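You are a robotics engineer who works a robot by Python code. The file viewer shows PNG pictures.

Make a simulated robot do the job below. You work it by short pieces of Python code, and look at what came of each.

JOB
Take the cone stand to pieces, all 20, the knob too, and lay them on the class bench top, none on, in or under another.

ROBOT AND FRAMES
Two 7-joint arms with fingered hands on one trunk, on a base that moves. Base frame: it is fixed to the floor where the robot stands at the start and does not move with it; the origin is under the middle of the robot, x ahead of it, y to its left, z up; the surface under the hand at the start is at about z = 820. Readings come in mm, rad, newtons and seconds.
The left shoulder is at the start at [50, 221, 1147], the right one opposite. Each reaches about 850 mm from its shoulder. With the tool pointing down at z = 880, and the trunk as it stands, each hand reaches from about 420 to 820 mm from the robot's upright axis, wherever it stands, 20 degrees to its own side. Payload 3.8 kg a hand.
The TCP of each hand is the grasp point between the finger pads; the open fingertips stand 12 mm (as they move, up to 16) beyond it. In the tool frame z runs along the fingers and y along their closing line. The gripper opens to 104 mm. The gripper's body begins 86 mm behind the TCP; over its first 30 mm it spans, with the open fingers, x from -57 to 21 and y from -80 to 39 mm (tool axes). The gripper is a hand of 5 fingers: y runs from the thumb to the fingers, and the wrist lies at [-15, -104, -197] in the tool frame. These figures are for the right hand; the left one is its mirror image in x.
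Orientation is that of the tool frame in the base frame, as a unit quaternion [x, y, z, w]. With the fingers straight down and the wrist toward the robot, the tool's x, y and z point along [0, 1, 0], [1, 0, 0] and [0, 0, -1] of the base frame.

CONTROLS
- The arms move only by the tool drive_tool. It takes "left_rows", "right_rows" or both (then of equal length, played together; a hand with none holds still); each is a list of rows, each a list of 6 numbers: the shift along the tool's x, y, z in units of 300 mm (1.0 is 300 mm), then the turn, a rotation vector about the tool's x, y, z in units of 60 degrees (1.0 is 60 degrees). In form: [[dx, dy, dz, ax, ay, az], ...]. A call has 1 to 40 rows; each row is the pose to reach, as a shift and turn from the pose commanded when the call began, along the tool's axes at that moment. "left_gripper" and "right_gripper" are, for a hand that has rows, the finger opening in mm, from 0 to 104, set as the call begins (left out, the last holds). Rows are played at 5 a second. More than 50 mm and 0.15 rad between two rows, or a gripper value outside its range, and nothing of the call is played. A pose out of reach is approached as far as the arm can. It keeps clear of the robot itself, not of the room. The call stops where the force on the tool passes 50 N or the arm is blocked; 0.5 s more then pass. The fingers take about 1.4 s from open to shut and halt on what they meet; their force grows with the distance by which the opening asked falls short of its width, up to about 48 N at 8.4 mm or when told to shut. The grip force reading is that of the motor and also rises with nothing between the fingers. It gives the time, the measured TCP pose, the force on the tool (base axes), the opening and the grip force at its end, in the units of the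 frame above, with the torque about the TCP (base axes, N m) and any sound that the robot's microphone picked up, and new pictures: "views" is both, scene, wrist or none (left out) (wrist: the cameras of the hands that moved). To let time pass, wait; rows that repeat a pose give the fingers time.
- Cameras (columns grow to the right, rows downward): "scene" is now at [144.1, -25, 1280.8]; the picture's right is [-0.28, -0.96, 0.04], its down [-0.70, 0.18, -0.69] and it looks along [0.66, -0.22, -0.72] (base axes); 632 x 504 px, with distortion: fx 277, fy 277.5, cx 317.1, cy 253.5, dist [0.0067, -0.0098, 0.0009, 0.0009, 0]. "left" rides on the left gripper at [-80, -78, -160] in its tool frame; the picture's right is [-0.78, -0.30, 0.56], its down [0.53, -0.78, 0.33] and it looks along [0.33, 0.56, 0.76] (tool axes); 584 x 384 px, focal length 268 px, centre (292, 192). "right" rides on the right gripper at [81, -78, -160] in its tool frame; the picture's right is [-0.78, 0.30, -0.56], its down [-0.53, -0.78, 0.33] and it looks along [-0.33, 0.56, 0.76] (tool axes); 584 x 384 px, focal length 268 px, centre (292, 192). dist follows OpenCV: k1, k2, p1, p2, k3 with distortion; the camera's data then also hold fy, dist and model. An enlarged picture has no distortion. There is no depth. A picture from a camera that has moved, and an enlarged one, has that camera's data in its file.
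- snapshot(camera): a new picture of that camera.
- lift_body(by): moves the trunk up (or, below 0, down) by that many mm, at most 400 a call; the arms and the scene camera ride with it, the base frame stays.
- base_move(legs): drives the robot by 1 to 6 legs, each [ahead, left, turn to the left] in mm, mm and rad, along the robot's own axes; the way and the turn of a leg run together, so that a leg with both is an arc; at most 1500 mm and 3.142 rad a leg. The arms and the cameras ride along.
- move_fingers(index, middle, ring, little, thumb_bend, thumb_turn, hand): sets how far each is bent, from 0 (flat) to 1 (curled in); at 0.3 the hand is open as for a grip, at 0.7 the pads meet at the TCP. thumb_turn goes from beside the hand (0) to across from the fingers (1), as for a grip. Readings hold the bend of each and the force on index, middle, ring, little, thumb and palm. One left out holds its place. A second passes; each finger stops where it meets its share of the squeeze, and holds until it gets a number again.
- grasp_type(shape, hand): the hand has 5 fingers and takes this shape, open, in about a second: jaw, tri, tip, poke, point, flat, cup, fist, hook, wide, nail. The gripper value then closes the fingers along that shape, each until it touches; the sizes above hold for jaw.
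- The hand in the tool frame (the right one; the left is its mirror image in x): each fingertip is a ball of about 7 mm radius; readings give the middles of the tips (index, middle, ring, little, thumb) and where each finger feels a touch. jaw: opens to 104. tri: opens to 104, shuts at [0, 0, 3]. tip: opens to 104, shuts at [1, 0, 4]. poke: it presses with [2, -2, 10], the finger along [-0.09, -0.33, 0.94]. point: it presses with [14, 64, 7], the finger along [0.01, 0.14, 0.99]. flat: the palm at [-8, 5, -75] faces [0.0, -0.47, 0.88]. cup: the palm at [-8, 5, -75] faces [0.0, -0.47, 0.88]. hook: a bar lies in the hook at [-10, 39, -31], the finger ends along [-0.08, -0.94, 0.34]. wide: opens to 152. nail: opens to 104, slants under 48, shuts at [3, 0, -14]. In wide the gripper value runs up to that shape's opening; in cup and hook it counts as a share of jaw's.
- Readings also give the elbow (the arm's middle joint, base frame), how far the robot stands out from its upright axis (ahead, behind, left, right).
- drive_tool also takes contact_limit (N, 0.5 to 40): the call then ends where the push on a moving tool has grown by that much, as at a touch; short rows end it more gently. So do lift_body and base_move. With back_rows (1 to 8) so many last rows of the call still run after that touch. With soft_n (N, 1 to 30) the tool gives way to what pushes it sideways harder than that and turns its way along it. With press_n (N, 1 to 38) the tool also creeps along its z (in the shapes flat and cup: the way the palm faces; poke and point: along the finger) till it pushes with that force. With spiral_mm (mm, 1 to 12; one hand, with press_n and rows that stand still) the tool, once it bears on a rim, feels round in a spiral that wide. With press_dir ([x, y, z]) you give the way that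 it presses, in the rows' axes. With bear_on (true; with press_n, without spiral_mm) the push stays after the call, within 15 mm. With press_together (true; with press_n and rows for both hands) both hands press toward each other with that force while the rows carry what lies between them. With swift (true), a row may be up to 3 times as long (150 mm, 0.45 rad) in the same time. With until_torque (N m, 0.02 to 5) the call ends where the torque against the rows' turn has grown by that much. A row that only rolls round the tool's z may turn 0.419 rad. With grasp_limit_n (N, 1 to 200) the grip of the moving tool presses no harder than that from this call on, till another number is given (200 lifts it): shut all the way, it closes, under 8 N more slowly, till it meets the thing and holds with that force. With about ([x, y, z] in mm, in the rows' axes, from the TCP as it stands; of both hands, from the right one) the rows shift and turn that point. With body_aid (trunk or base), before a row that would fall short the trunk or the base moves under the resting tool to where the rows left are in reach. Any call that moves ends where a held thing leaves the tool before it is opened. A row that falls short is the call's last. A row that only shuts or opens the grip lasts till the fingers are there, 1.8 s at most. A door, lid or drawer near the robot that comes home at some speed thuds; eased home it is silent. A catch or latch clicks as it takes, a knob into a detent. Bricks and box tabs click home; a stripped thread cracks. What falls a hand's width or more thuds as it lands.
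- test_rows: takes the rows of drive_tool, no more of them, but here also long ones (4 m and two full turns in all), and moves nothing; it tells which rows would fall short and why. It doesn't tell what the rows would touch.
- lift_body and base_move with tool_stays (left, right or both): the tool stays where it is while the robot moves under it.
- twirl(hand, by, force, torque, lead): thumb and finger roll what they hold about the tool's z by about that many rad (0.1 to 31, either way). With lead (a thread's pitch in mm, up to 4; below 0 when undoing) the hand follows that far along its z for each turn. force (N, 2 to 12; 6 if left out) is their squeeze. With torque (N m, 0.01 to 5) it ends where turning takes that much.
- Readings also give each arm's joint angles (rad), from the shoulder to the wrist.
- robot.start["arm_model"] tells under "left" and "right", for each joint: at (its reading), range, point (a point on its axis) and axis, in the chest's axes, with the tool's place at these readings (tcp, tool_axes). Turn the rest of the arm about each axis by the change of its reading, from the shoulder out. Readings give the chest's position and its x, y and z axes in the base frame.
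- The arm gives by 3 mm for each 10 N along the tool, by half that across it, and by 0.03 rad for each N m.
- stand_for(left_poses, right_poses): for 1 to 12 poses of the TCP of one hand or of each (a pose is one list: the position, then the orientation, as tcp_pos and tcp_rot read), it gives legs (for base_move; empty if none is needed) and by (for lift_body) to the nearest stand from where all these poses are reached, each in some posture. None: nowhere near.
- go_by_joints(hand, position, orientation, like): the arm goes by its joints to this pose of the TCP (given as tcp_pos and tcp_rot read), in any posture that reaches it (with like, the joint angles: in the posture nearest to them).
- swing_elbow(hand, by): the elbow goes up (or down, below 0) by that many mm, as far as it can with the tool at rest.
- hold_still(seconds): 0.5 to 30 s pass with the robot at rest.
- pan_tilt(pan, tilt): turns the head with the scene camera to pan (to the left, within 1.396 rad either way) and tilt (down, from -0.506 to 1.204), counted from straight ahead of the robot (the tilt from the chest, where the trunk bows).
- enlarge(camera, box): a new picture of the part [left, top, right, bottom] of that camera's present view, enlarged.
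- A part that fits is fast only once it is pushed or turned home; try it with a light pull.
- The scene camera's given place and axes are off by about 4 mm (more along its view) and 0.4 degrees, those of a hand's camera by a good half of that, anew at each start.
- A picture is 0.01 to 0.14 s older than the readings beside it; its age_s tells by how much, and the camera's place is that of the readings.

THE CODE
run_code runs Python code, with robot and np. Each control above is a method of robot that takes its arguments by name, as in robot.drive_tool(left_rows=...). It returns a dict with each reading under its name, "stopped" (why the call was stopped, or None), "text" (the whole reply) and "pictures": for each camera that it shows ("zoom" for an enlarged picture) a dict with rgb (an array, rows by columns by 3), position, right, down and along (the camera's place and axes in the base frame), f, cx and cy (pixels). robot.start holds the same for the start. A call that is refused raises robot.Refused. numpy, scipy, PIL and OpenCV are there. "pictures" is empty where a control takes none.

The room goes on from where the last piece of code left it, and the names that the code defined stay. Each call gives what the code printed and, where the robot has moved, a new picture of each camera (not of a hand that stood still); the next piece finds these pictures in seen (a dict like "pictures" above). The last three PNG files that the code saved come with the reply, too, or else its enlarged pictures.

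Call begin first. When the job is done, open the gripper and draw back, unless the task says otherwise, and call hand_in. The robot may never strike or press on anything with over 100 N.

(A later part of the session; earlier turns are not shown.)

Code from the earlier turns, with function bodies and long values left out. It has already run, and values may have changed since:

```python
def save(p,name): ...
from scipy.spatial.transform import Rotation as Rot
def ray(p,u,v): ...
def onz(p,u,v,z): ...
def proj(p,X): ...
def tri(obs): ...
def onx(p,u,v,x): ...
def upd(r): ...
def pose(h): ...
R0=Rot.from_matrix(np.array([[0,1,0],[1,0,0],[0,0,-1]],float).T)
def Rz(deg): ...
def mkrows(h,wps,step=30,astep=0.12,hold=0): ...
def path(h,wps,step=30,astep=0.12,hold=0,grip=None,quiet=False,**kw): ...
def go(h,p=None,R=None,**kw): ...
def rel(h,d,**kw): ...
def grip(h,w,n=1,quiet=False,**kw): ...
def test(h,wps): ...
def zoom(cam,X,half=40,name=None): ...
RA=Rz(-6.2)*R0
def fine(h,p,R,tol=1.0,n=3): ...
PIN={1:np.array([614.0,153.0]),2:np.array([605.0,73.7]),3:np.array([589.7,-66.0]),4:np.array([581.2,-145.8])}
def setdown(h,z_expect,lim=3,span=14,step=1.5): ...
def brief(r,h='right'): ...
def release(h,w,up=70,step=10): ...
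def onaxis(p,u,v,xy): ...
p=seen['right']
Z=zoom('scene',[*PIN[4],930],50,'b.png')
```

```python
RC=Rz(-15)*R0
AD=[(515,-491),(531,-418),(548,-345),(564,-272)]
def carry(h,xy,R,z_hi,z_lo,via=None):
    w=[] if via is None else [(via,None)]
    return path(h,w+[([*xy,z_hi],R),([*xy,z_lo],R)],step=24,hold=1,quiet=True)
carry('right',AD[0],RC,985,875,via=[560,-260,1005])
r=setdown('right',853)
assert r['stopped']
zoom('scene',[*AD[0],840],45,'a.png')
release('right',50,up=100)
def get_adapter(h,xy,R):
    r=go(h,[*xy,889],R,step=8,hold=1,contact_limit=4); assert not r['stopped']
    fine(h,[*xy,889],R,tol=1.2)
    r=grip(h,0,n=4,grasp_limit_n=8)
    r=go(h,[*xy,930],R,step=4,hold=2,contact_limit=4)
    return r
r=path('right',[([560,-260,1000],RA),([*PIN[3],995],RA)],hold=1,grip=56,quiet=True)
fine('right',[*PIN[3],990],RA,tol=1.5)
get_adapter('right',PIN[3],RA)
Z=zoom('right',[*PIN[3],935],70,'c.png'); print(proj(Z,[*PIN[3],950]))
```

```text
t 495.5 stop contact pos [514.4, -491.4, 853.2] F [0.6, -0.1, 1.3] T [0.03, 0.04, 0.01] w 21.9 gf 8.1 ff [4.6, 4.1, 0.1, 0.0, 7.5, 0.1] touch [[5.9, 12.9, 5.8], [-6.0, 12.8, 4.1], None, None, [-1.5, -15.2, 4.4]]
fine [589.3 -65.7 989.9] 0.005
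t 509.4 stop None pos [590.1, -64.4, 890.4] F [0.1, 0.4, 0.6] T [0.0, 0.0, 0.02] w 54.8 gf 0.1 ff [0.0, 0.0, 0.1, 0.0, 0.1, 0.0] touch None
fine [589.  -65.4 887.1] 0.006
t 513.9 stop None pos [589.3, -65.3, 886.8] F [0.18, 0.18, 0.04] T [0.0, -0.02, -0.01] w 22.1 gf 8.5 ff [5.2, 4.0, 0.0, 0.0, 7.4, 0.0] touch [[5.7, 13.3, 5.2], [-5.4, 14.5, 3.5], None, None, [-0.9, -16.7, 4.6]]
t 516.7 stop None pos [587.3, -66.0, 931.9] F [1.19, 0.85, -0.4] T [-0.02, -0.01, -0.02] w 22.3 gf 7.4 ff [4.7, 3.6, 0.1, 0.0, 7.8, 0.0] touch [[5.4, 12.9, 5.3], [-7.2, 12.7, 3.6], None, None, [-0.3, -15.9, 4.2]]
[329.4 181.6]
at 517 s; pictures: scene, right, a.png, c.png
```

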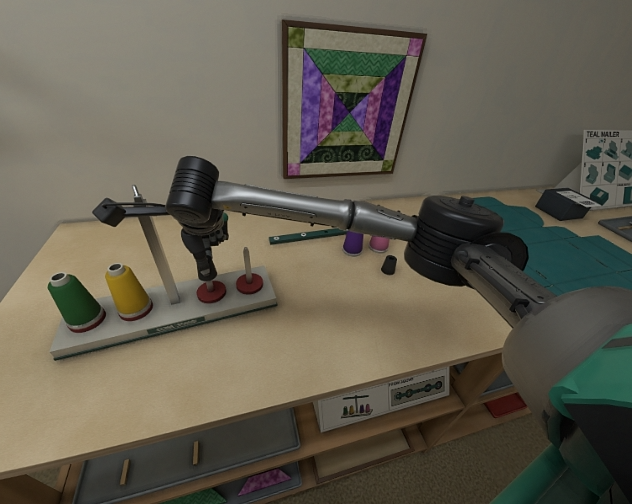

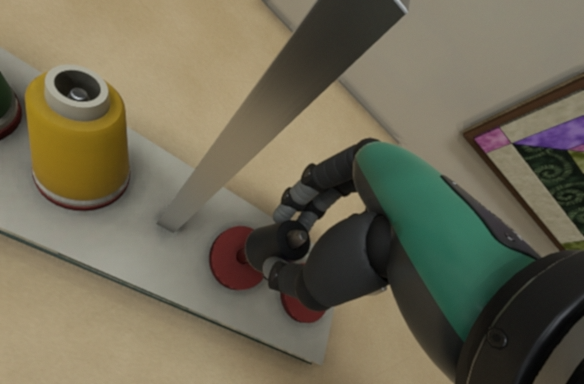

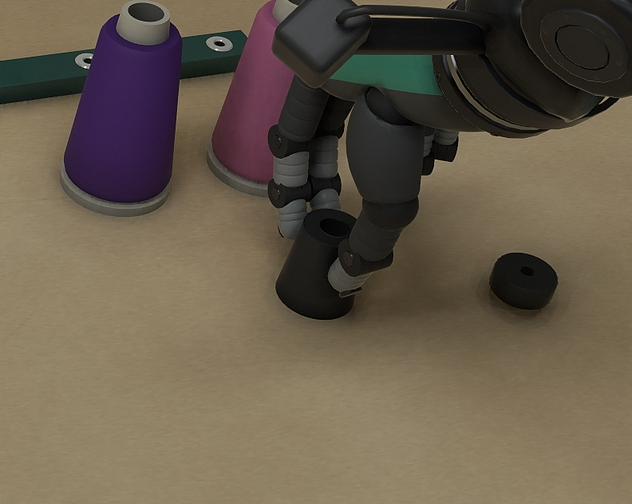

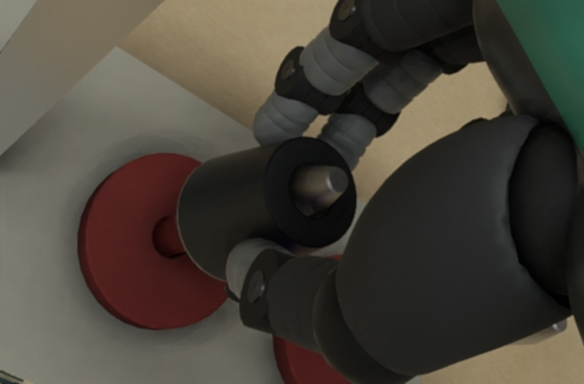

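```python
r=go('right',[*PIN[3],965],RA,step=4,hold=2,contact_limit=4); assert not r['stopped']
r=go('right',[*PIN[3],1008],RA,step=5,hold=2,contact_limit=4); assert not r['stopped']
Z=zoom('scene',[*PIN[3],930],50,'b.png'); print(proj(Z,[*PIN[3],950]))
```

```text
t 519.1 stop None pos [590.7, -65.7, 964.1] F [-0.85, 0.49, -0.85] T [0.0, 0.03, -0.02] w 21.9 gf 7.5 ff [3.9, 3.5, 0.0, 0.1, 7.8, 0.0] touch [[5.8, 13.3, 4.5], [-6.8, 12.6, 3.0], None, None, [-1.0, -16.3, 4.6]]
t 521.5 stop None pos [588.7, -65.7, 1008.7] F [0.4, -0.44, 0.16] T [0.01, -0.02, -0.02] w 22.1 gf 8.1 ff [4.2, 3.9, 0.0, 0.1, 7.5, 0.0] touch [[5.8, 12.9, 5.1], [-6.8, 14.2, 3.6], None, None, [-1.1, -14.8, 4.2]]
[312.2 212.9]
at 522 s; pictures: scene, right, b.png
```

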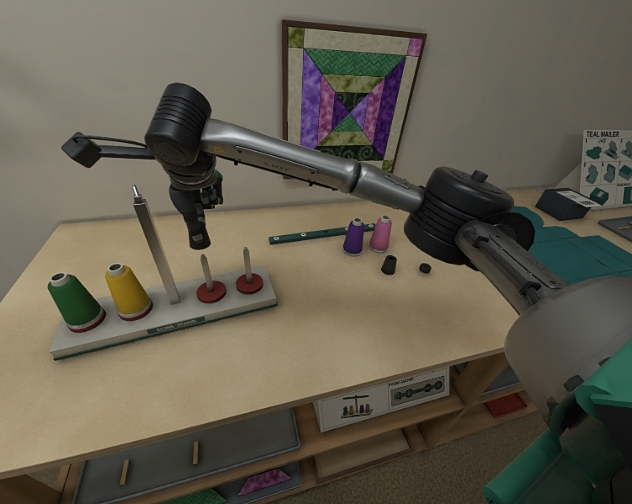

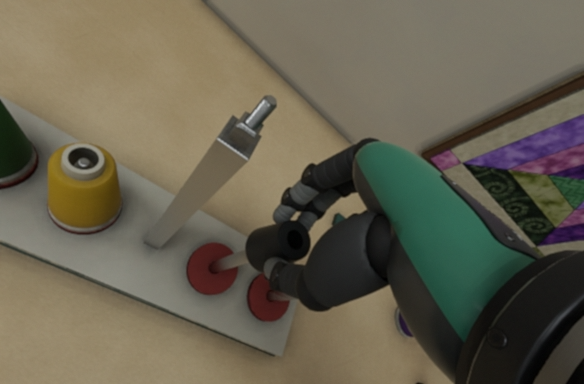

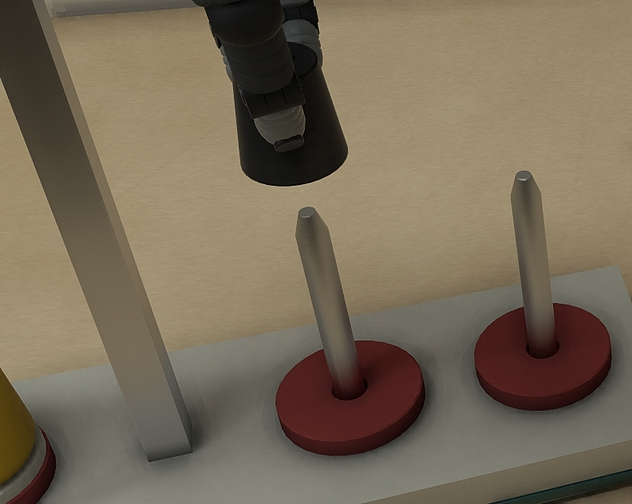

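```python
carry('right',AD[1],RC,985,875,via=[560,-260,1008])
r=setdown('right',852)
assert r['stopped']
release('right',50,up=120)
def Rs(yaw,al):
    y,a=np.radians(yaw),np.radians(al)
    z=np.array([np.cos(a)*np.cos(y),np.cos(a)*np.sin(y),-np.sin(a)]); x=np.array([np.sin(a)*np.cos(y),np.sin(a)*np.sin(y),np.cos(a)])
    return Rot.from_matrix(np.array([x,np.cross(z,x),z]).T)
r=go('right',[500,-280,1020],Rs(75,90),hold=1)
print(r['right_joint angles'],r['right_elbow'])
for yaw in [45,60,75]:
    R=Rs(yaw,15); pre=np.array([*PIN[4],905])-R.apply([0,0,60])
    print('yaw',yaw,pre)
    test('right',[([520,-230,1000],R),(pre,R),([*PIN[4],905],R),([*PIN[4],960],R),([480,-200,960],R),([440,-150,900],Rs(80,105)),([440,-150,830],Rs(80,105))])
```

```text
t 529.6 stop contact pos [531.4, -417.5, 851.4] F [0.0, -1.3, 1.0] T [0.0, -0.01, -0.03] w 22.6 gf 8.3 ff [5.4, 4.5, 0.0, 0.0, 7.9, 0.0] touch [[6.2, 13.0, 4.9], [-6.9, 14.2, 3.7], None, None, [-1.6, -16.2, 4.0]]
t 535.9 stop None pos [497.7, -279.8, 1019.1] F [0.4, -0.6, 0.6] T [0.02, 0.0, 0.0] w 49.5 gf 0.0 ff [0.0, 0.1, 0.0, 0.0, 0.0, 0.1] touch None
[1.47, 1.251, -1.091, 2.128, -2.082, 1.522, -2.072] [166.3, -489.9, 1129.9]
yaw 45 [ 539.5 -186.5  920.5]
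right hand would fall short: row 5, 6, 7, 8 (row 5: the arm would meet the robot's body; short by 12.0 mm and 0.0 rad; another posture of the arm reaches the last pose; with body_aid the robot looks for a place from which the rows are in reach)
right fingertips at the last pose, as now bent (base frame): [[473.0, -148.0, 822.0], [469.0, -165.0, 826.0], [431.0, -158.0, 888.0], [429.0, -167.0, 897.0], [407.0, -145.0, 825.0]]
yaw 60 [ 551.5 -195.7  920.5]
every row is in reach
right fingertips at the last pose, as now bent (base frame): [[473.0, -148.0, 822.0], [469.0, -165.0, 826.0], [431.0, -158.0, 888.0], [429.0, -167.0, 897.0], [407.0, -145.0, 825.0]]
yaw 75 [ 565.5 -201.5  920.5]
every row is in reach
right fingertips at the last pose, as now bent (base frame): [[473.0, -148.0, 822.0], [469.0, -165.0, 826.0], [431.0, -158.0, 888.0], [429.0, -167.0, 897.0], [407.0, -145.0, 825.0]]
at 536 s; pictures: scene, right
```

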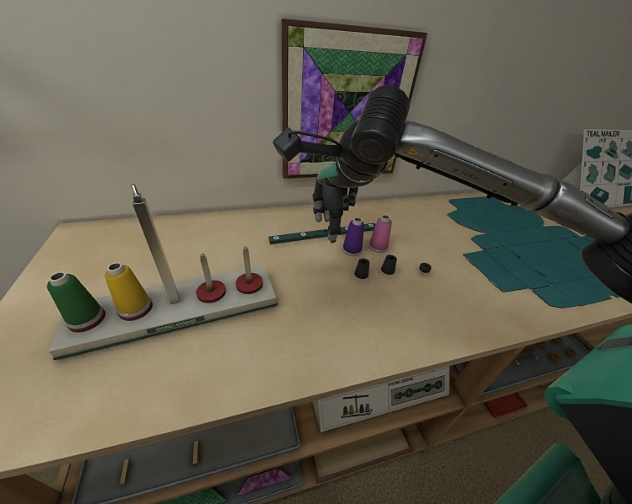

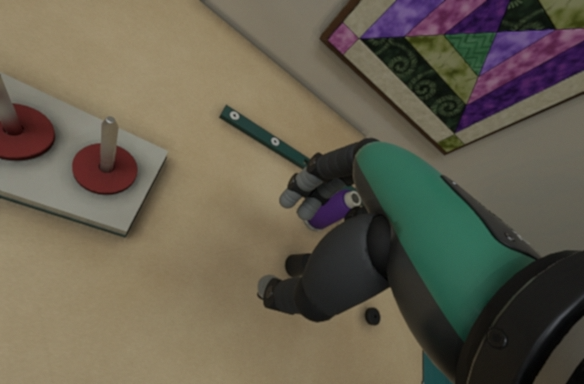

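```python
RS=Rs(65,15)
G=np.array([*PIN[4],908.])-RS.apply([0,0,4.5])
r=path('right',[([540,-215,1010],RS)],step=20,astep=0.1,hold=1,grip=44); print(r['right_elbow'],r['right_joint angles'])
r=path('right',[(G-RS.apply([0,0,50]),RS)],step=12,hold=1,contact_limit=5); print(r['right_elbow'],r['right_joint angles'])
fine('right',G-RS.apply([0,0,50]),RS,tol=1.5)
Z=zoom('right',[*PIN[4],908],80,'a.png'); print(proj(Z,[*PIN[4],950]),proj(Z,[*PIN[4],855]))
```

```text
t 540.1 stop None pos [539.3, -215.9, 1008.4] F [0.1, -0.6, 1.0] T [0.02, -0.01, 0.02] w 44.0 gf 0.1 ff [0.0, 0.0, 0.0, 0.0, 0.1, 0.1] touch None
[61.9, -437.0, 951.2] [0.054, 0.831, 0.093, 2.121, -2.026, 0.562, -1.93]
t 544.3 stop None pos [558.7, -190.6, 921.9] F [-0.2, -0.1, 0.1] T [0.01, -0.02, 0.0] w 44.0 gf 0.1 ff [0.0, 0.0, 0.0, 0.0, 0.1, 0.0] touch None
[63.0, -414.3, 929.5] [0.089, 0.735, -0.112, 1.953, -2.075, 0.391, -2.068]
fine [ 558.1 -193.5  921.9] 0.003
[206.4 130.5] [383.8 255. ]
at 546 s; pictures: scene, right, a.png
```

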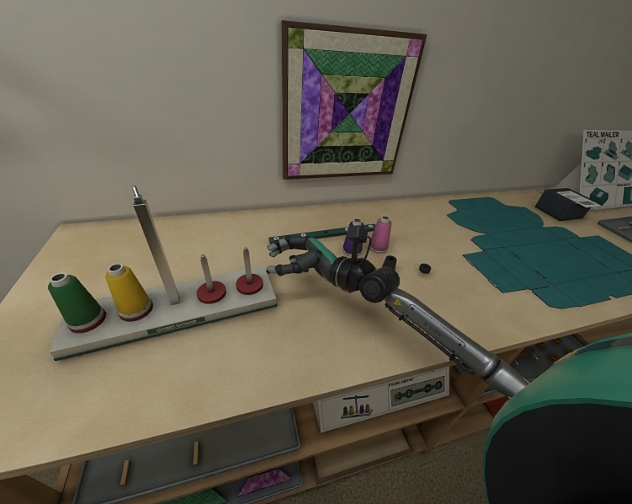

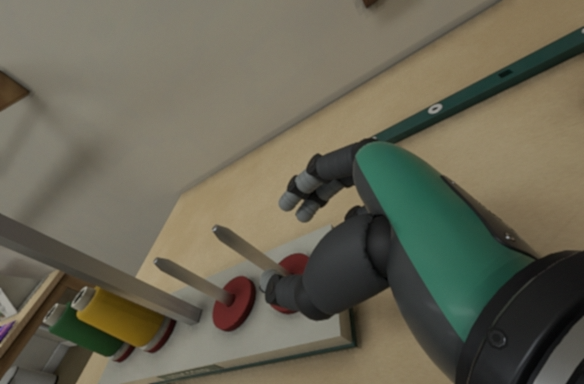

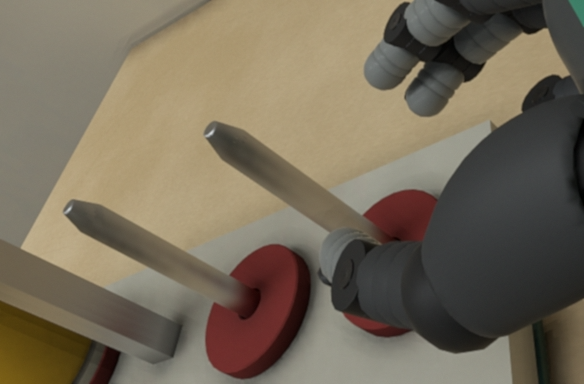

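```python
r=go('right',G,RS,step=6,hold=1,contact_limit=4)
fine('right',G,RS,tol=1.2)
zoom('scene',[*PIN[4],908],35,'a.png')
r=grip('right',0,n=4,grasp_limit_n=10); print(r['right_fingertips'])
zoom('scene',[*PIN[4],908],35,'b.png'); Z=zoom('right',[*PIN[4],908],60,'c.png')
```

```text
t 548.9 stop None pos [577.7, -150.5, 908.7] F [-0.9, -0.6, -0.7] T [0.0, 0.0, 0.01] w 44.0 gf 0.0 ff [0.0, 0.0, 0.0, 0.0, 0.1, 0.0] touch None
fine [ 578.5 -151.   910.6] 0.007
t 554.4 stop None pos [578.5, -150.6, 910.9] F [0.28, -0.42, 0.49] T [-0.07, 0.0, -0.02] w 5.3 gf 10.4 ff [4.5, 6.4, 0.1, 0.0, 9.0, 0.1] touch [[8.0, 2.8, 3.0], [-8.6, 2.2, 6.4], None, None, [-0.5, -8.8, 4.4]]
[[8.6, 7.4, 3.3], [-7.7, 6.9, 4.1], [-25.4, -3.9, -65.7], [-36.9, -5.2, -71.3], [-0.8, -14.1, 3.0]]
at 554 s; pictures: scene, right, a.png, b.png, c.png
```

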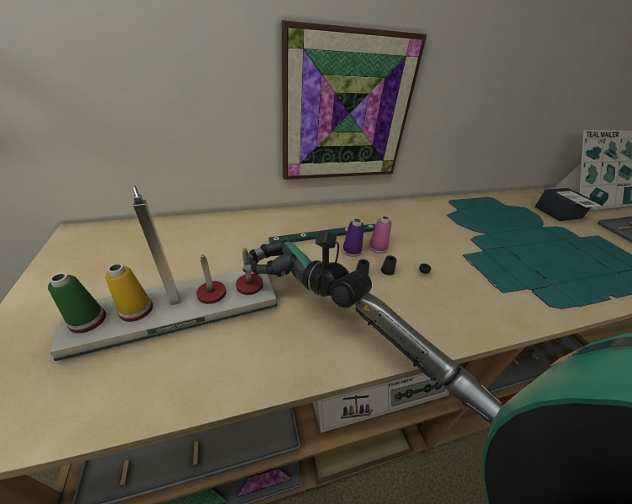

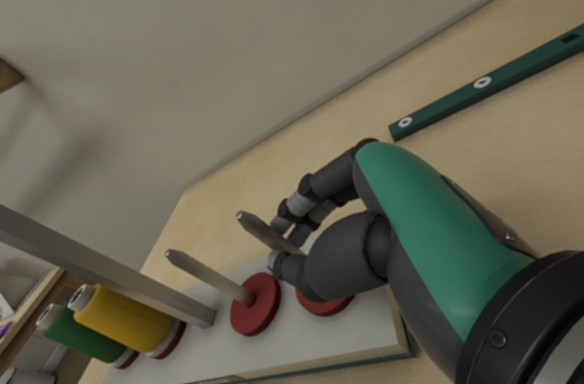

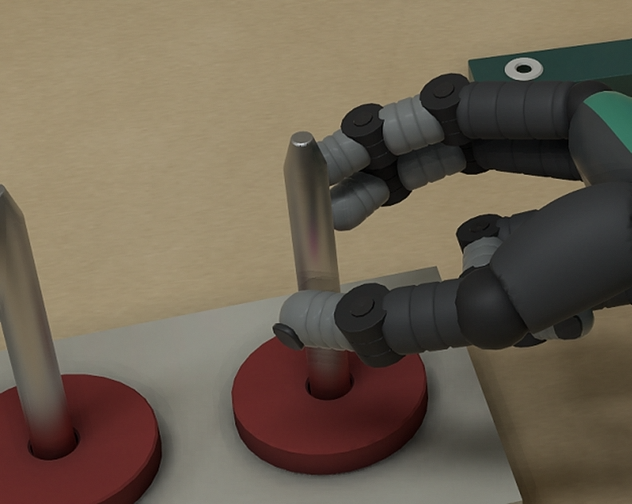

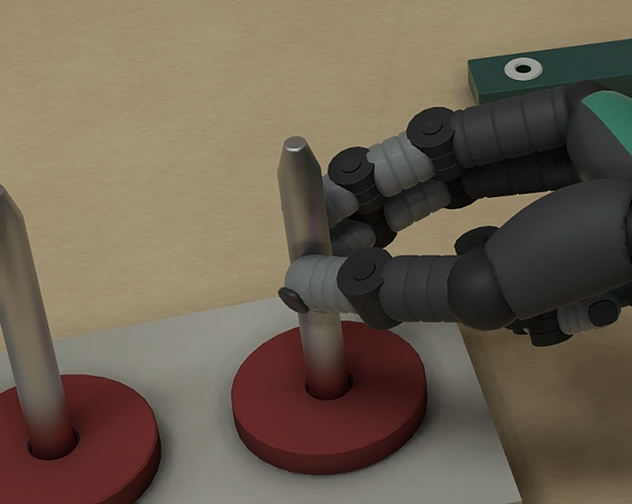

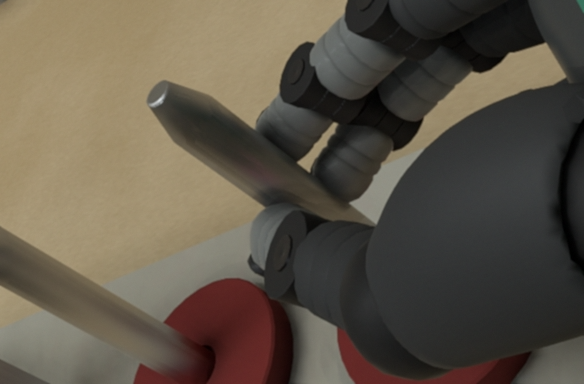

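```python
r=rel('right',[0,0,55],step=3,hold=2,contact_limit=6)
ZP=zoom('scene',[*PIN[4],925],50,'b.png'); Z=zoom('right',[*PIN[4],950],80,'c.png')
```

```text
t 555.7 stop contact pos [578.4, -148.9, 912.5] F [-0.2, 0.6, 0.7] T [-0.06, -0.01, -0.01] w 5.2 gf 9.9 ff [4.6, 5.6, 0.1, 0.0, 9.5, 0.1] touch [[8.2, 1.5, 2.9], [-9.1, 1.8, 5.6], None, None, [-1.5, -9.0, 4.1]]
at 556 s; pictures: scene, b.png, c.png
```

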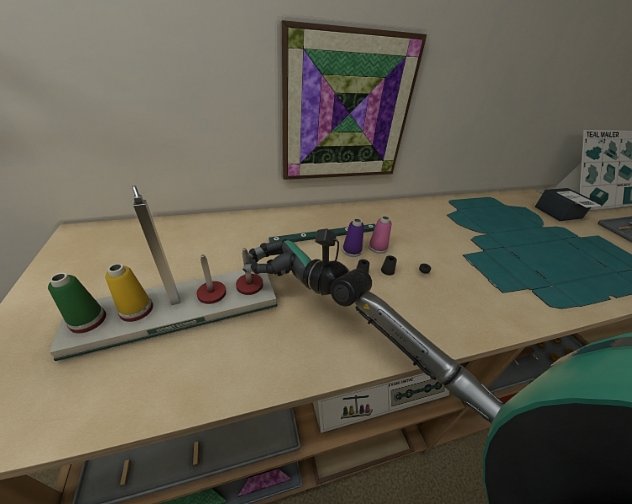

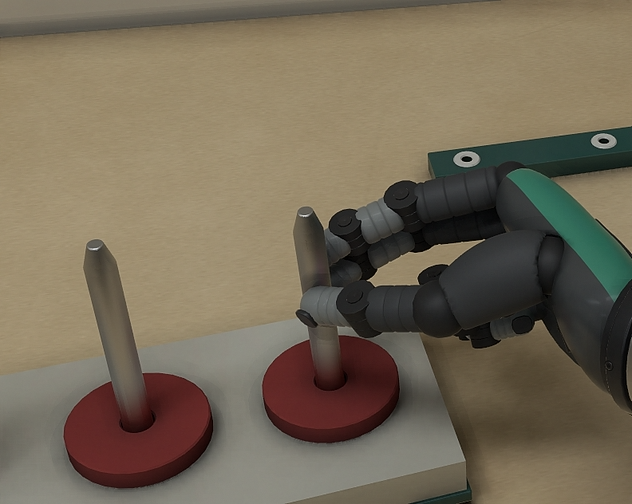

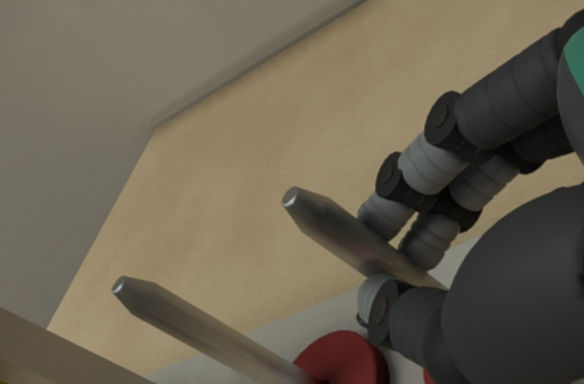

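```python
def nudge(h,d,n=4,**kw):
    p,R=pose(h); v=R.inv().apply(np.array(d,float))/300
    r=upd(robot.drive_tool(**{h+'_rows':[[float(v[0]),float(v[1]),float(v[2]),0,0,0]]*n},**kw)); brief(r,h); return r
r=nudge('right',[1.6,-1.2,0])
for i in range(4):
    r=nudge('right',[0,0,1.5])
    if r['right_mean force'][2]<-8: break
ZP=zoom('scene',[*PIN[4],900],35,'b.png')
```

```text
t 556.5 stop None pos [579.7, -152.0, 912.0] F [0.23, -0.06, 1.04] T [-0.02, -0.03, -0.03] w 5.3 gf 9.6 ff [4.9, 5.1, 0.0, 0.0, 9.5, 0.0] touch [[7.4, 2.8, 3.1], [-8.8, 2.4, 7.2], None, None, [-1.5, -9.2, 4.1]]
t 557.4 stop None pos [579.9, -152.1, 912.1] F [-0.49, -0.41, -0.34] T [-0.01, -0.03, 0.0] w 5.3 gf 9.8 ff [4.8, 5.0, 0.0, 0.0, 9.6, 0.0] touch [[7.7, 2.7, 3.1], [-8.9, 1.4, 6.2], None, None, [-1.0, -9.0, 4.0]]
t 558.3 stop None pos [580.7, -151.2, 914.0] F [-0.32, -0.47, -3.65] T [-0.02, -0.02, -0.01] w 5.4 gf 10.0 ff [4.8, 5.2, 0.1, 0.1, 9.6, 0.0] touch [[7.7, 3.2, 2.9], [-8.9, 1.6, 5.2], None, None, [-1.5, -8.5, 3.3]]
t 559.2 stop None pos [580.9, -152.0, 914.3] F [-0.33, -0.3, -7.66] T [-0.07, 0.0, 0.02] w 5.4 gf 10.4 ff [4.7, 5.0, 0.0, 0.1, 9.7, 0.0] touch [[8.3, 3.5, 2.7], [-9.4, 2.3, 5.9], None, None, [-0.4, -9.4, 3.6]]
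t 560.1 stop None pos [580.7, -150.7, 915.9] F [-0.36, -0.28, -8.42] T [-0.05, -0.01, -0.01] w 5.3 gf 9.9 ff [4.9, 4.9, 0.1, 0.0, 9.7, 0.0] touch [[7.9, 2.9, 2.6], [-9.5, 2.1, 6.0], None, None, [0.3, -8.7, 4.2]]
at 560 s; pictures: scene, right, b.png
```

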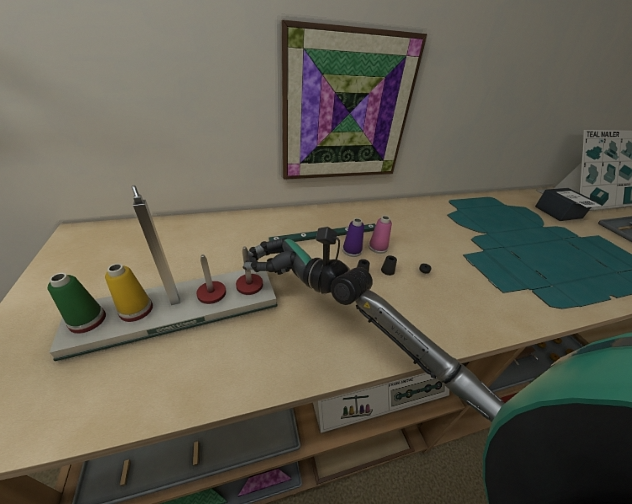

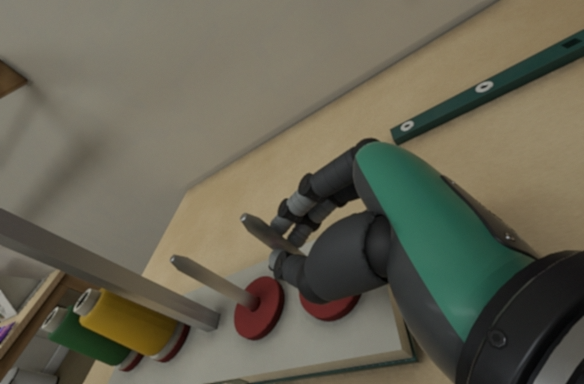

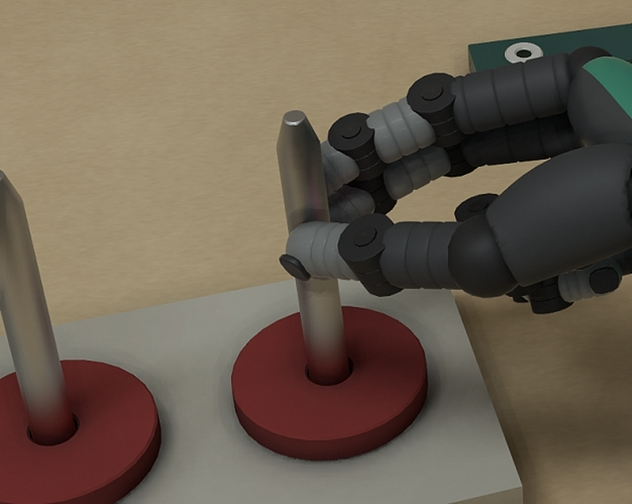

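```python
r=grip('right',0,n=2,grasp_limit_n=15)
for i in range(4):
    r=nudge('right',[0,0,2.5])
    if r['right_mean force'][2]<-13: break
ZP=zoom('scene',[*PIN[4],900],35,'b.png')
ZB=zoom('scene',[530,-170,835],22,'a.png')
```

```text
t 560.6 stop None pos [580.7, -150.7, 916.0] F [-0.31, -0.77, -7.58] T [-0.04, -0.02, -0.02] w 5.3 gf 15.0 ff [6.5, 6.6, 0.1, 0.0, 12.9, 0.0] touch [[8.0, 3.0, 3.1], [-10.6, 1.5, 6.2], None, None, [-0.3, -8.7, 4.2]]
t 561.5 stop None pos [580.9, -150.6, 920.4] F [0.52, -0.42, -6.02] T [-0.04, -0.02, 0.02] w 4.9 gf 15.5 ff [7.0, 6.6, 0.0, 0.0, 12.9, 0.0] touch [[8.6, 2.7, 2.9], [-9.9, 1.8, 5.8], None, None, [0.6, -9.1, 4.2]]
t 562.6 stop None pos [580.6, -150.7, 921.4] F [0.5, -0.41, -2.83] T [-0.01, -0.04, 0.01] w 4.6 gf 15.1 ff [6.9, 6.8, 0.0, 0.0, 12.8, 0.0] touch [[8.1, 2.9, 4.3], [-9.5, 2.4, 6.1], None, None, [0.5, -9.6, 4.0]]
t 563.5 stop None pos [580.7, -150.7, 924.7] F [0.83, -0.34, -0.73] T [-0.03, -0.03, 0.05] w 4.7 gf 14.6 ff [7.2, 7.0, 0.0, 0.0, 13.3, 0.0] touch [[9.3, 3.1, 4.8], [-10.2, 1.9, 6.2], None, None, [1.2, -9.2, 4.1]]
    ['heard: pop']
t 564.4 stop None pos [580.1, -150.9, 927.1] F [0.53, -0.12, -0.7] T [-0.04, -0.02, 0.0] w 4.9 gf 15.3 ff [7.6, 7.2, 0.0, 0.0, 13.6, 0.0] touch [[6.6, 3.2, 2.7], [-10.1, 1.7, 5.6], None, None, [0.0, -8.3, 4.1]]
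at 564 s; pictures: scene, right, b.png, a.png
```

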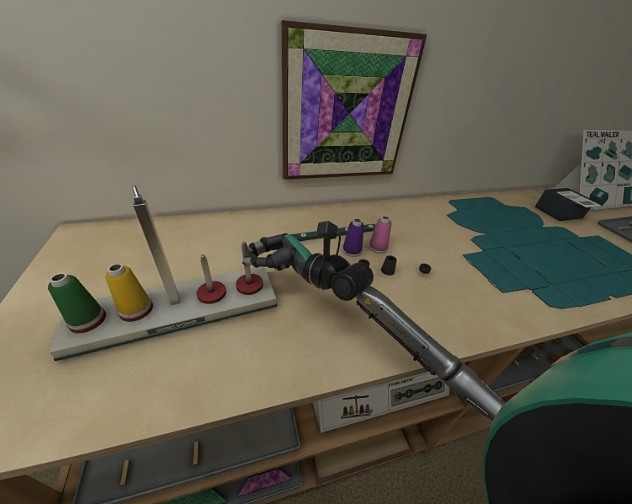

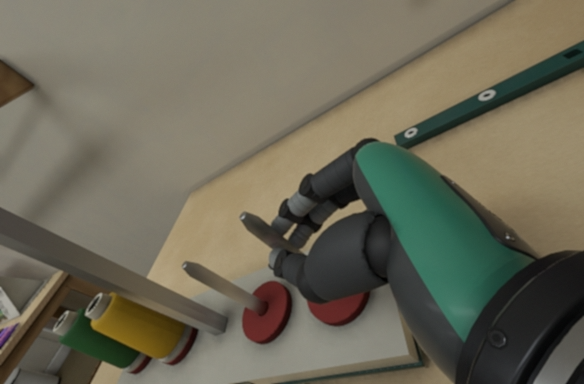

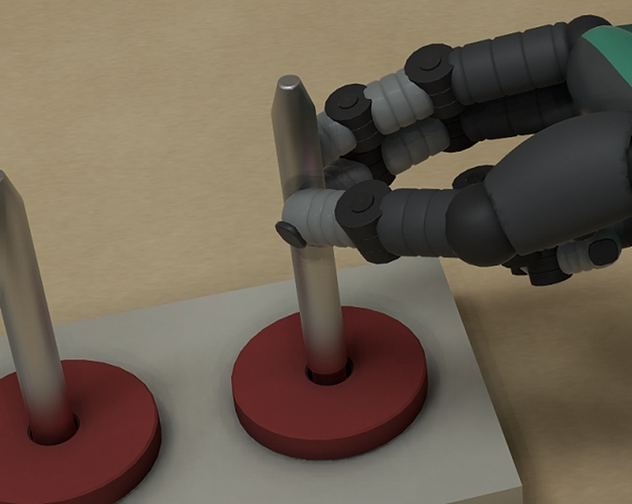

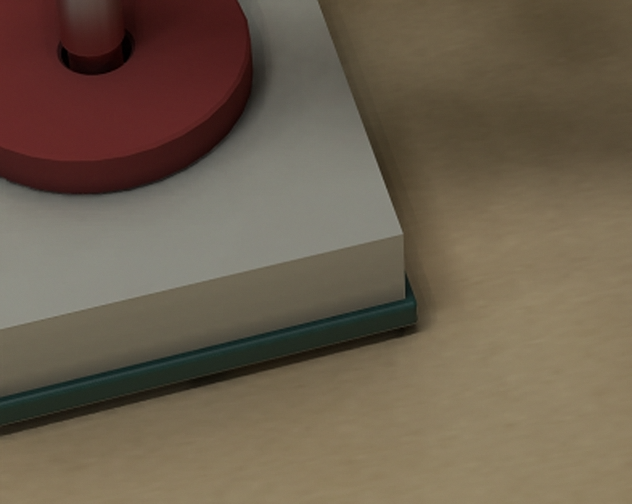

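```python
r=rel('right',[0,0,45],step=4,hold=2,contact_limit=6)
ZP=zoom('scene',[*PIN[4],940],50,'b.png')
p,R=pose('right')
ZW=zoom('right',p,90,'c.png')
```

```text
t 567.6 stop None pos [579.6, -151.3, 973.0] F [0.07, 0.17, -0.43] T [0.0, 0.0, 0.0] w 5.5 gf 14.8 ff [7.5, 6.4, 0.0, 0.0, 13.2, 0.0] touch [[8.3, 2.9, 3.3], [-9.4, 1.0, 5.9], None, None, [0.1, -9.7, 3.8]]
at 568 s; pictures: scene, right, b.png, c.png
```

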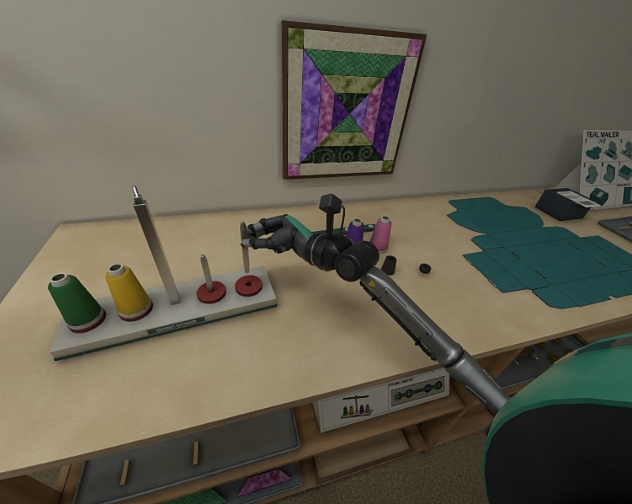

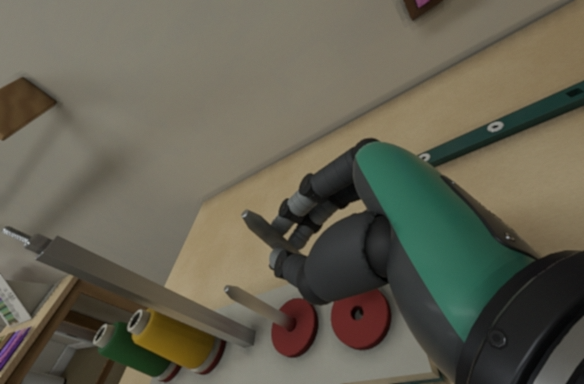

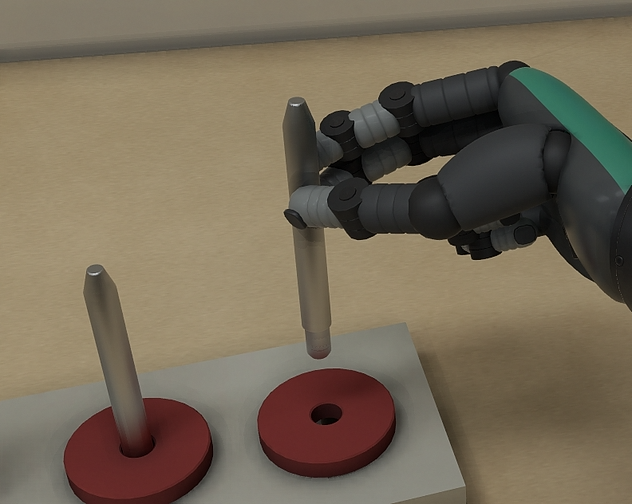

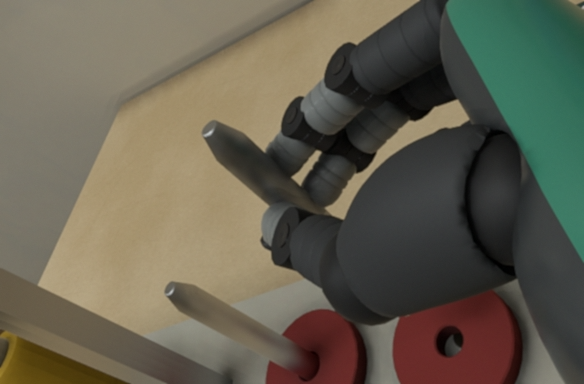

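```python
p,R=pose('right')
T,e=tri([(ZP,296,101),(ZW,210,128)]); print('top in tool',R.inv().apply(T-p),e)
print('bottom',onaxis(ZP,318,354,(p+R.apply([0,-3,4]))[:2]))
RL=Rs(80,104)
r=path('right',[([520,-200,985],RS),([470,-180,930],RL),([470,-180,860],RL)],step=14,astep=0.09,hold=1)
print(r['right_elbow'],r['right_joint angles'])
p,R=pose('right')
ZP=zoom('scene',p+[0,-20,0],55,'b.png'); ZW=zoom('right',p,90,'c.png')
```

```text
top in tool [35.7  4.  -0.5] [0.4, 0.4]
bottom (array([ 579.9, -140.4,  887.6]), 6.3)
t 572.4 stop stopped in row 22 (right hand): the held thing left the tool; the commanded pose is now the measured one pos [478.6, -184.0, 939.6] F [-0.1, 0.2, -0.4] T [-0.02, -0.04, 0.0] w 0.0 gf 7.8 ff [0.1, 0.0, 0.0, 0.1, 0.0, 0.0] touch None
    ['stopped in row 22 (right hand): the held thing left the tool; the commanded pose is now the measured one']
[192.2, -429.9, 1000.4] [0.78, 0.853, -0.623, 2.25, -2.56, 1.695, -2.065]
at 572 s; pictures: scene, right, b.png, c.png
```

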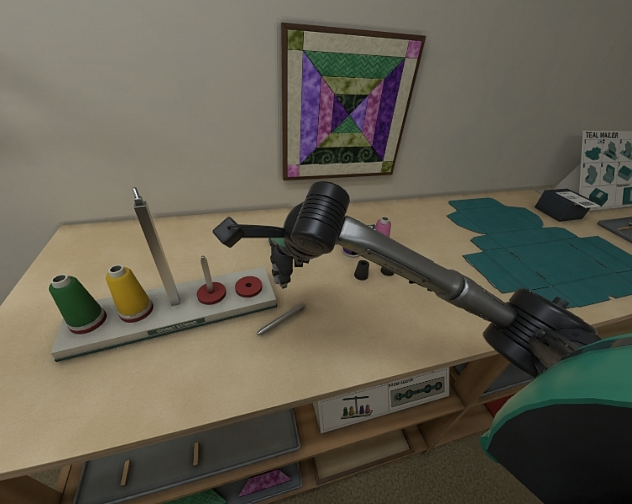

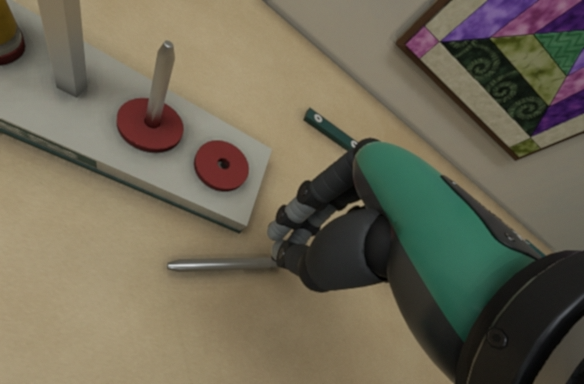

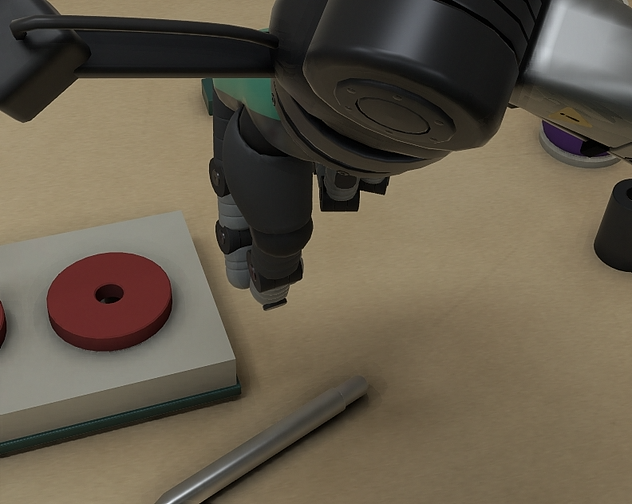

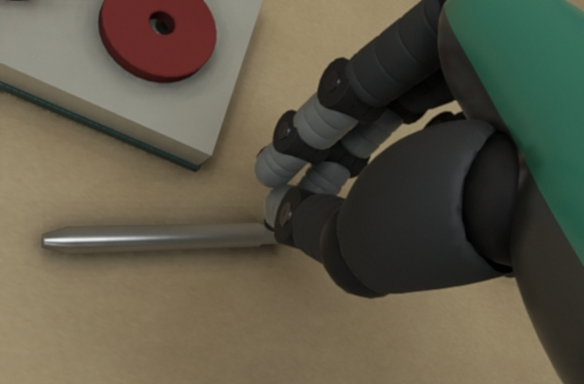

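```python
print(onz(seen['scene'],259,333,826),onz(seen['scene'],303,306,826))
r=upd(robot.hold_still(seconds=1)); brief(r)
Z=zoom('scene',[460,-170,826],50,'a.png')
print(r['right_fingertips'])
```

```text
[ 469.3 -125.5  826. ] [ 494.7 -234.5  826. ]
t 573.4 stop None pos [479.1, -183.7, 939.5] F [-0.03, -0.11, 0.06] T [0.02, -0.02, -0.02] w 0.0 gf 15.4 ff [0.0, 0.1, 0.0, 0.0, 0.0, 0.0] touch None
[[9.2, 1.4, 4.3], [-9.1, 1.0, 2.8], [-24.7, -6.0, -62.0], [-36.1, -7.5, -69.7], [0.1, -3.6, 1.5]]
at 573 s; pictures: scene, a.png
```

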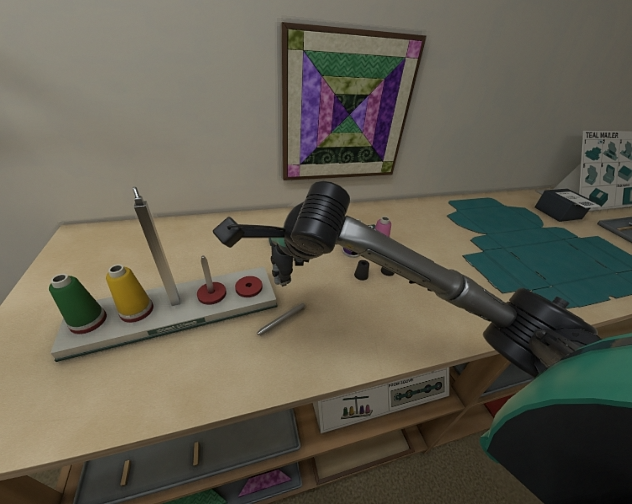

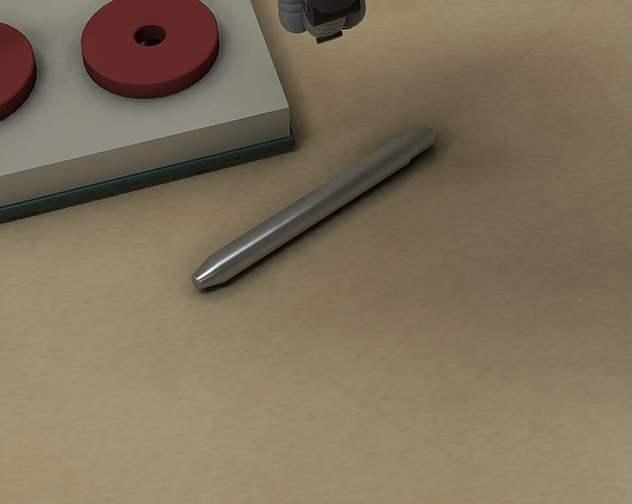

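```python
print('disc4 centre',onz(Z,150,35,854.5))
r=path('right',[([500,-190,960],Rs(80,100)),([580,-148,920],RA)],hold=1,step=15,grip=76,grasp_limit_n=6)
p,R=pose('right')
ZD=zoom('right',[*PIN[4],854],60,'a.png'); print(proj(ZD,[*PIN[4],854.5]))
```

```text
disc4 centre [ 577.4 -140.3  854.5]
t 575.8 stop None pos [581.3, -148.2, 919.7] F [0.7, -1.0, -0.8] T [0.0, 0.02, -0.01] w 77.4 gf 0.0 ff [0.0, 0.0, 0.1, 0.0, 0.0, 0.0] touch None
[296.5 194.7]
at 576 s; pictures: scene, right, a.png
```

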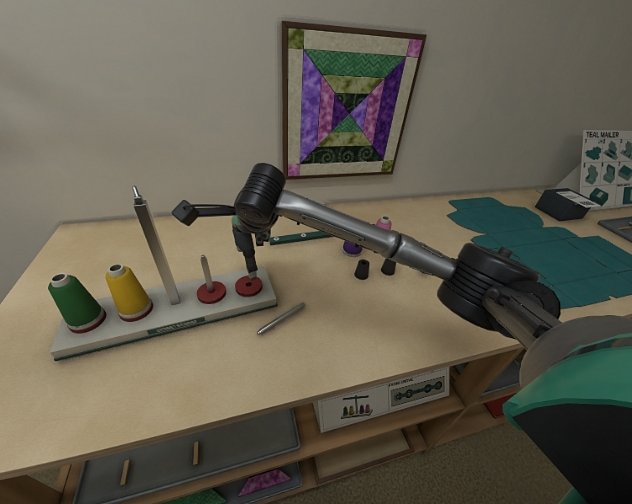

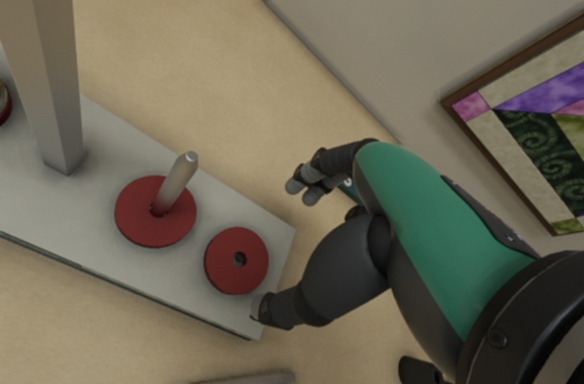

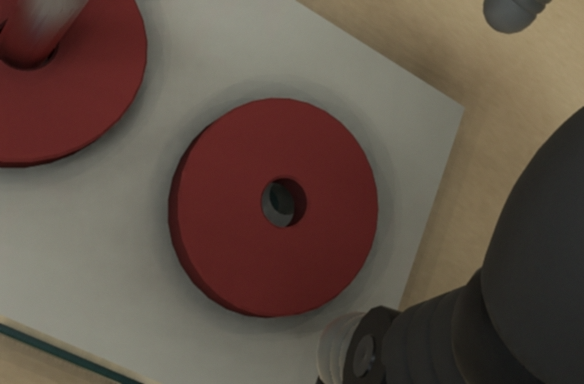

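```python
c=onz(ZD,284,202,854.5); print(c)
def get_disc(h,xy,R):
    xy=np.array(xy[:2])+R.apply([0,1.0,0])[:2]
    go(h,[*xy,870],R,step=8,hold=1,contact_limit=4,quiet=True)
    fine(h,[*xy,868],R,tol=1.5)
    r=go(h,[*xy,850],R,step=1.5,contact_limit=2.5)
    r=nudge(h,[0,0,0.5],n=2)
    r=grip(h,0,n=5,grasp_limit_n=6); print(r[h+'_fingertips'])
    return r
r=get_disc('right',c,RA)
zoom('scene',[*c[:2],855],30,'a.png'); zoom('right',[*c[:2],855],70,'b.png')
```

```text
[ 577.4 -142.7  854.5]
fine [ 579.3 -143.2  867.2] 0.008
t 581.3 stop contact pos [578.7, -142.2, 858.9] F [0.1, 0.4, 0.0] T [-0.01, -0.09, -0.02] w 77.1 gf 0.0 ff [0.0, 0.9, 0.1, 0.0, 0.0, 0.0] touch [None, [-12.6, 45.7, 12.2], None, None, None]
t 581.9 stop None pos [578.7, -141.9, 859.3] F [-0.1, 0.6, 0.4] T [0.0, 0.0, 0.02] w 77.1 gf 0.1 ff [0.0, 0.0, 0.0, 0.0, 0.0, 0.1] touch None
t 584.2 stop None pos [579.4, -141.6, 859.8] F [-0.02, 0.01, 0.05] T [-0.04, 0.0, -0.04] w 51.2 gf 6.2 ff [2.8, 3.6, 0.1, 0.0, 6.2, 0.0] touch [[7.6, 25.5, 4.7], [-8.1, 26.0, 4.1], None, None, [0.0, -29.5, 3.3]]
[[8.7, 30.2, 4.4], [-8.7, 31.0, 3.9], [-25.6, -6.7, -62.8], [-35.7, -7.6, -69.1], [0.2, -35.3, 2.8]]
at 584 s; pictures: scene, right, a.png, b.png
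```

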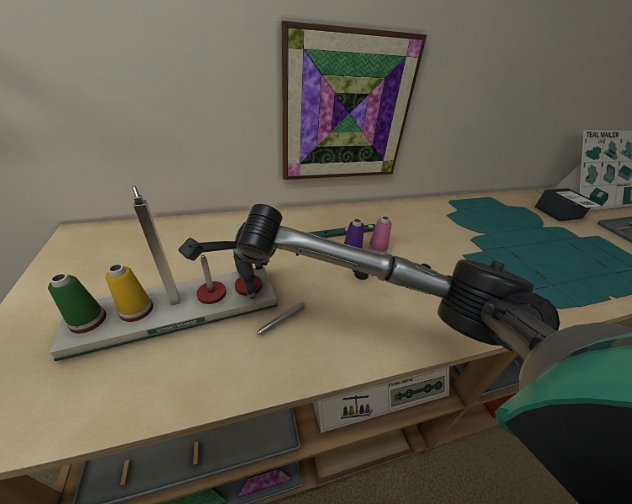

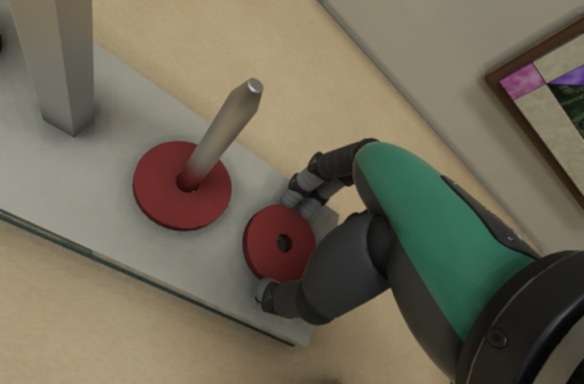

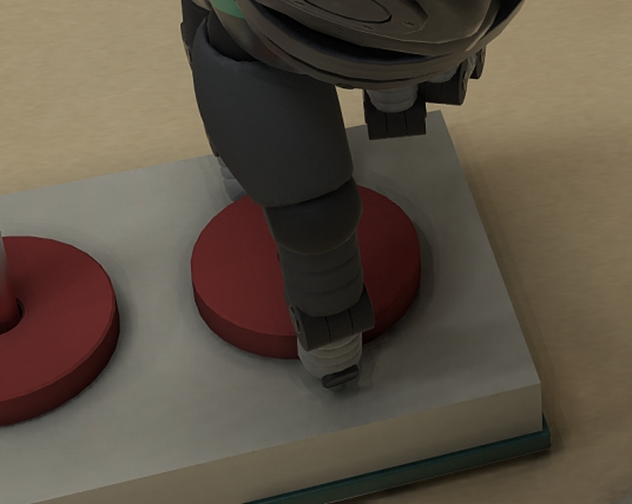

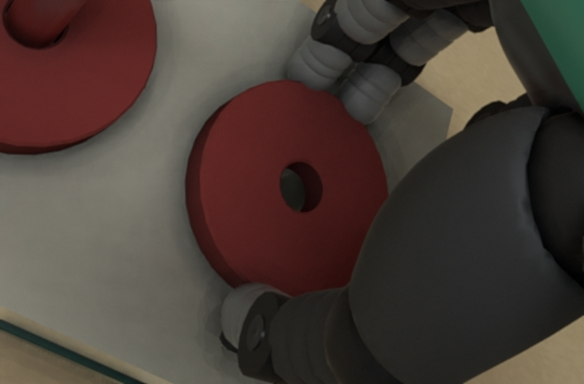

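```python
DS=[(388,-558),(405,-480),(422,-402),(439,-324)]
r=rel('right',[0,0,22],step=3,hold=2)
assert r['right_width']>45
r=path('right',[([520,-240,885],RA),([420,-330,880],RC),([*DS[0],875],Rz(-30)*R0),([*DS[0],850],None)],step=18,hold=1)
assert not r['stopped']
r=setdown('right',833,lim=2.5)
zoom('scene',[*DS[0],830],40,'a.png')
```

```text
t 586.3 stop None pos [579.2, -142.0, 881.9] F [0.42, 0.48, 0.3] T [0.01, -0.01, 0.02] w 51.3 gf 5.7 ff [2.6, 3.3, 0.1, 0.0, 5.7, 0.0] touch [[7.4, 26.1, 4.4], [-7.8, 26.6, 3.9], None, None, [-0.3, -30.0, 3.6]]
t 592.9 stop None pos [388.1, -559.3, 850.4] F [0.1, -0.5, -0.4] T [-0.04, 0.01, 0.02] w 50.4 gf 5.7 ff [2.7, 3.7, 0.0, 0.0, 6.3, 0.1] touch [[8.0, 26.1, 4.6], [-8.5, 26.2, 4.3], None, None, [0.3, -31.5, 3.0]]
t 596.0 stop contact pos [388.9, -558.4, 832.2] F [-0.6, -0.2, 1.5] T [0.0, 0.04, -0.02] w 50.8 gf 6.0 ff [2.6, 3.7, 0.1, 0.0, 6.2, 0.0] touch [[8.6, 25.6, 4.0], [-7.8, 26.7, 3.6], None, None, [0.5, -30.9, 2.9]]
at 596 s; pictures: scene, right, a.png
```

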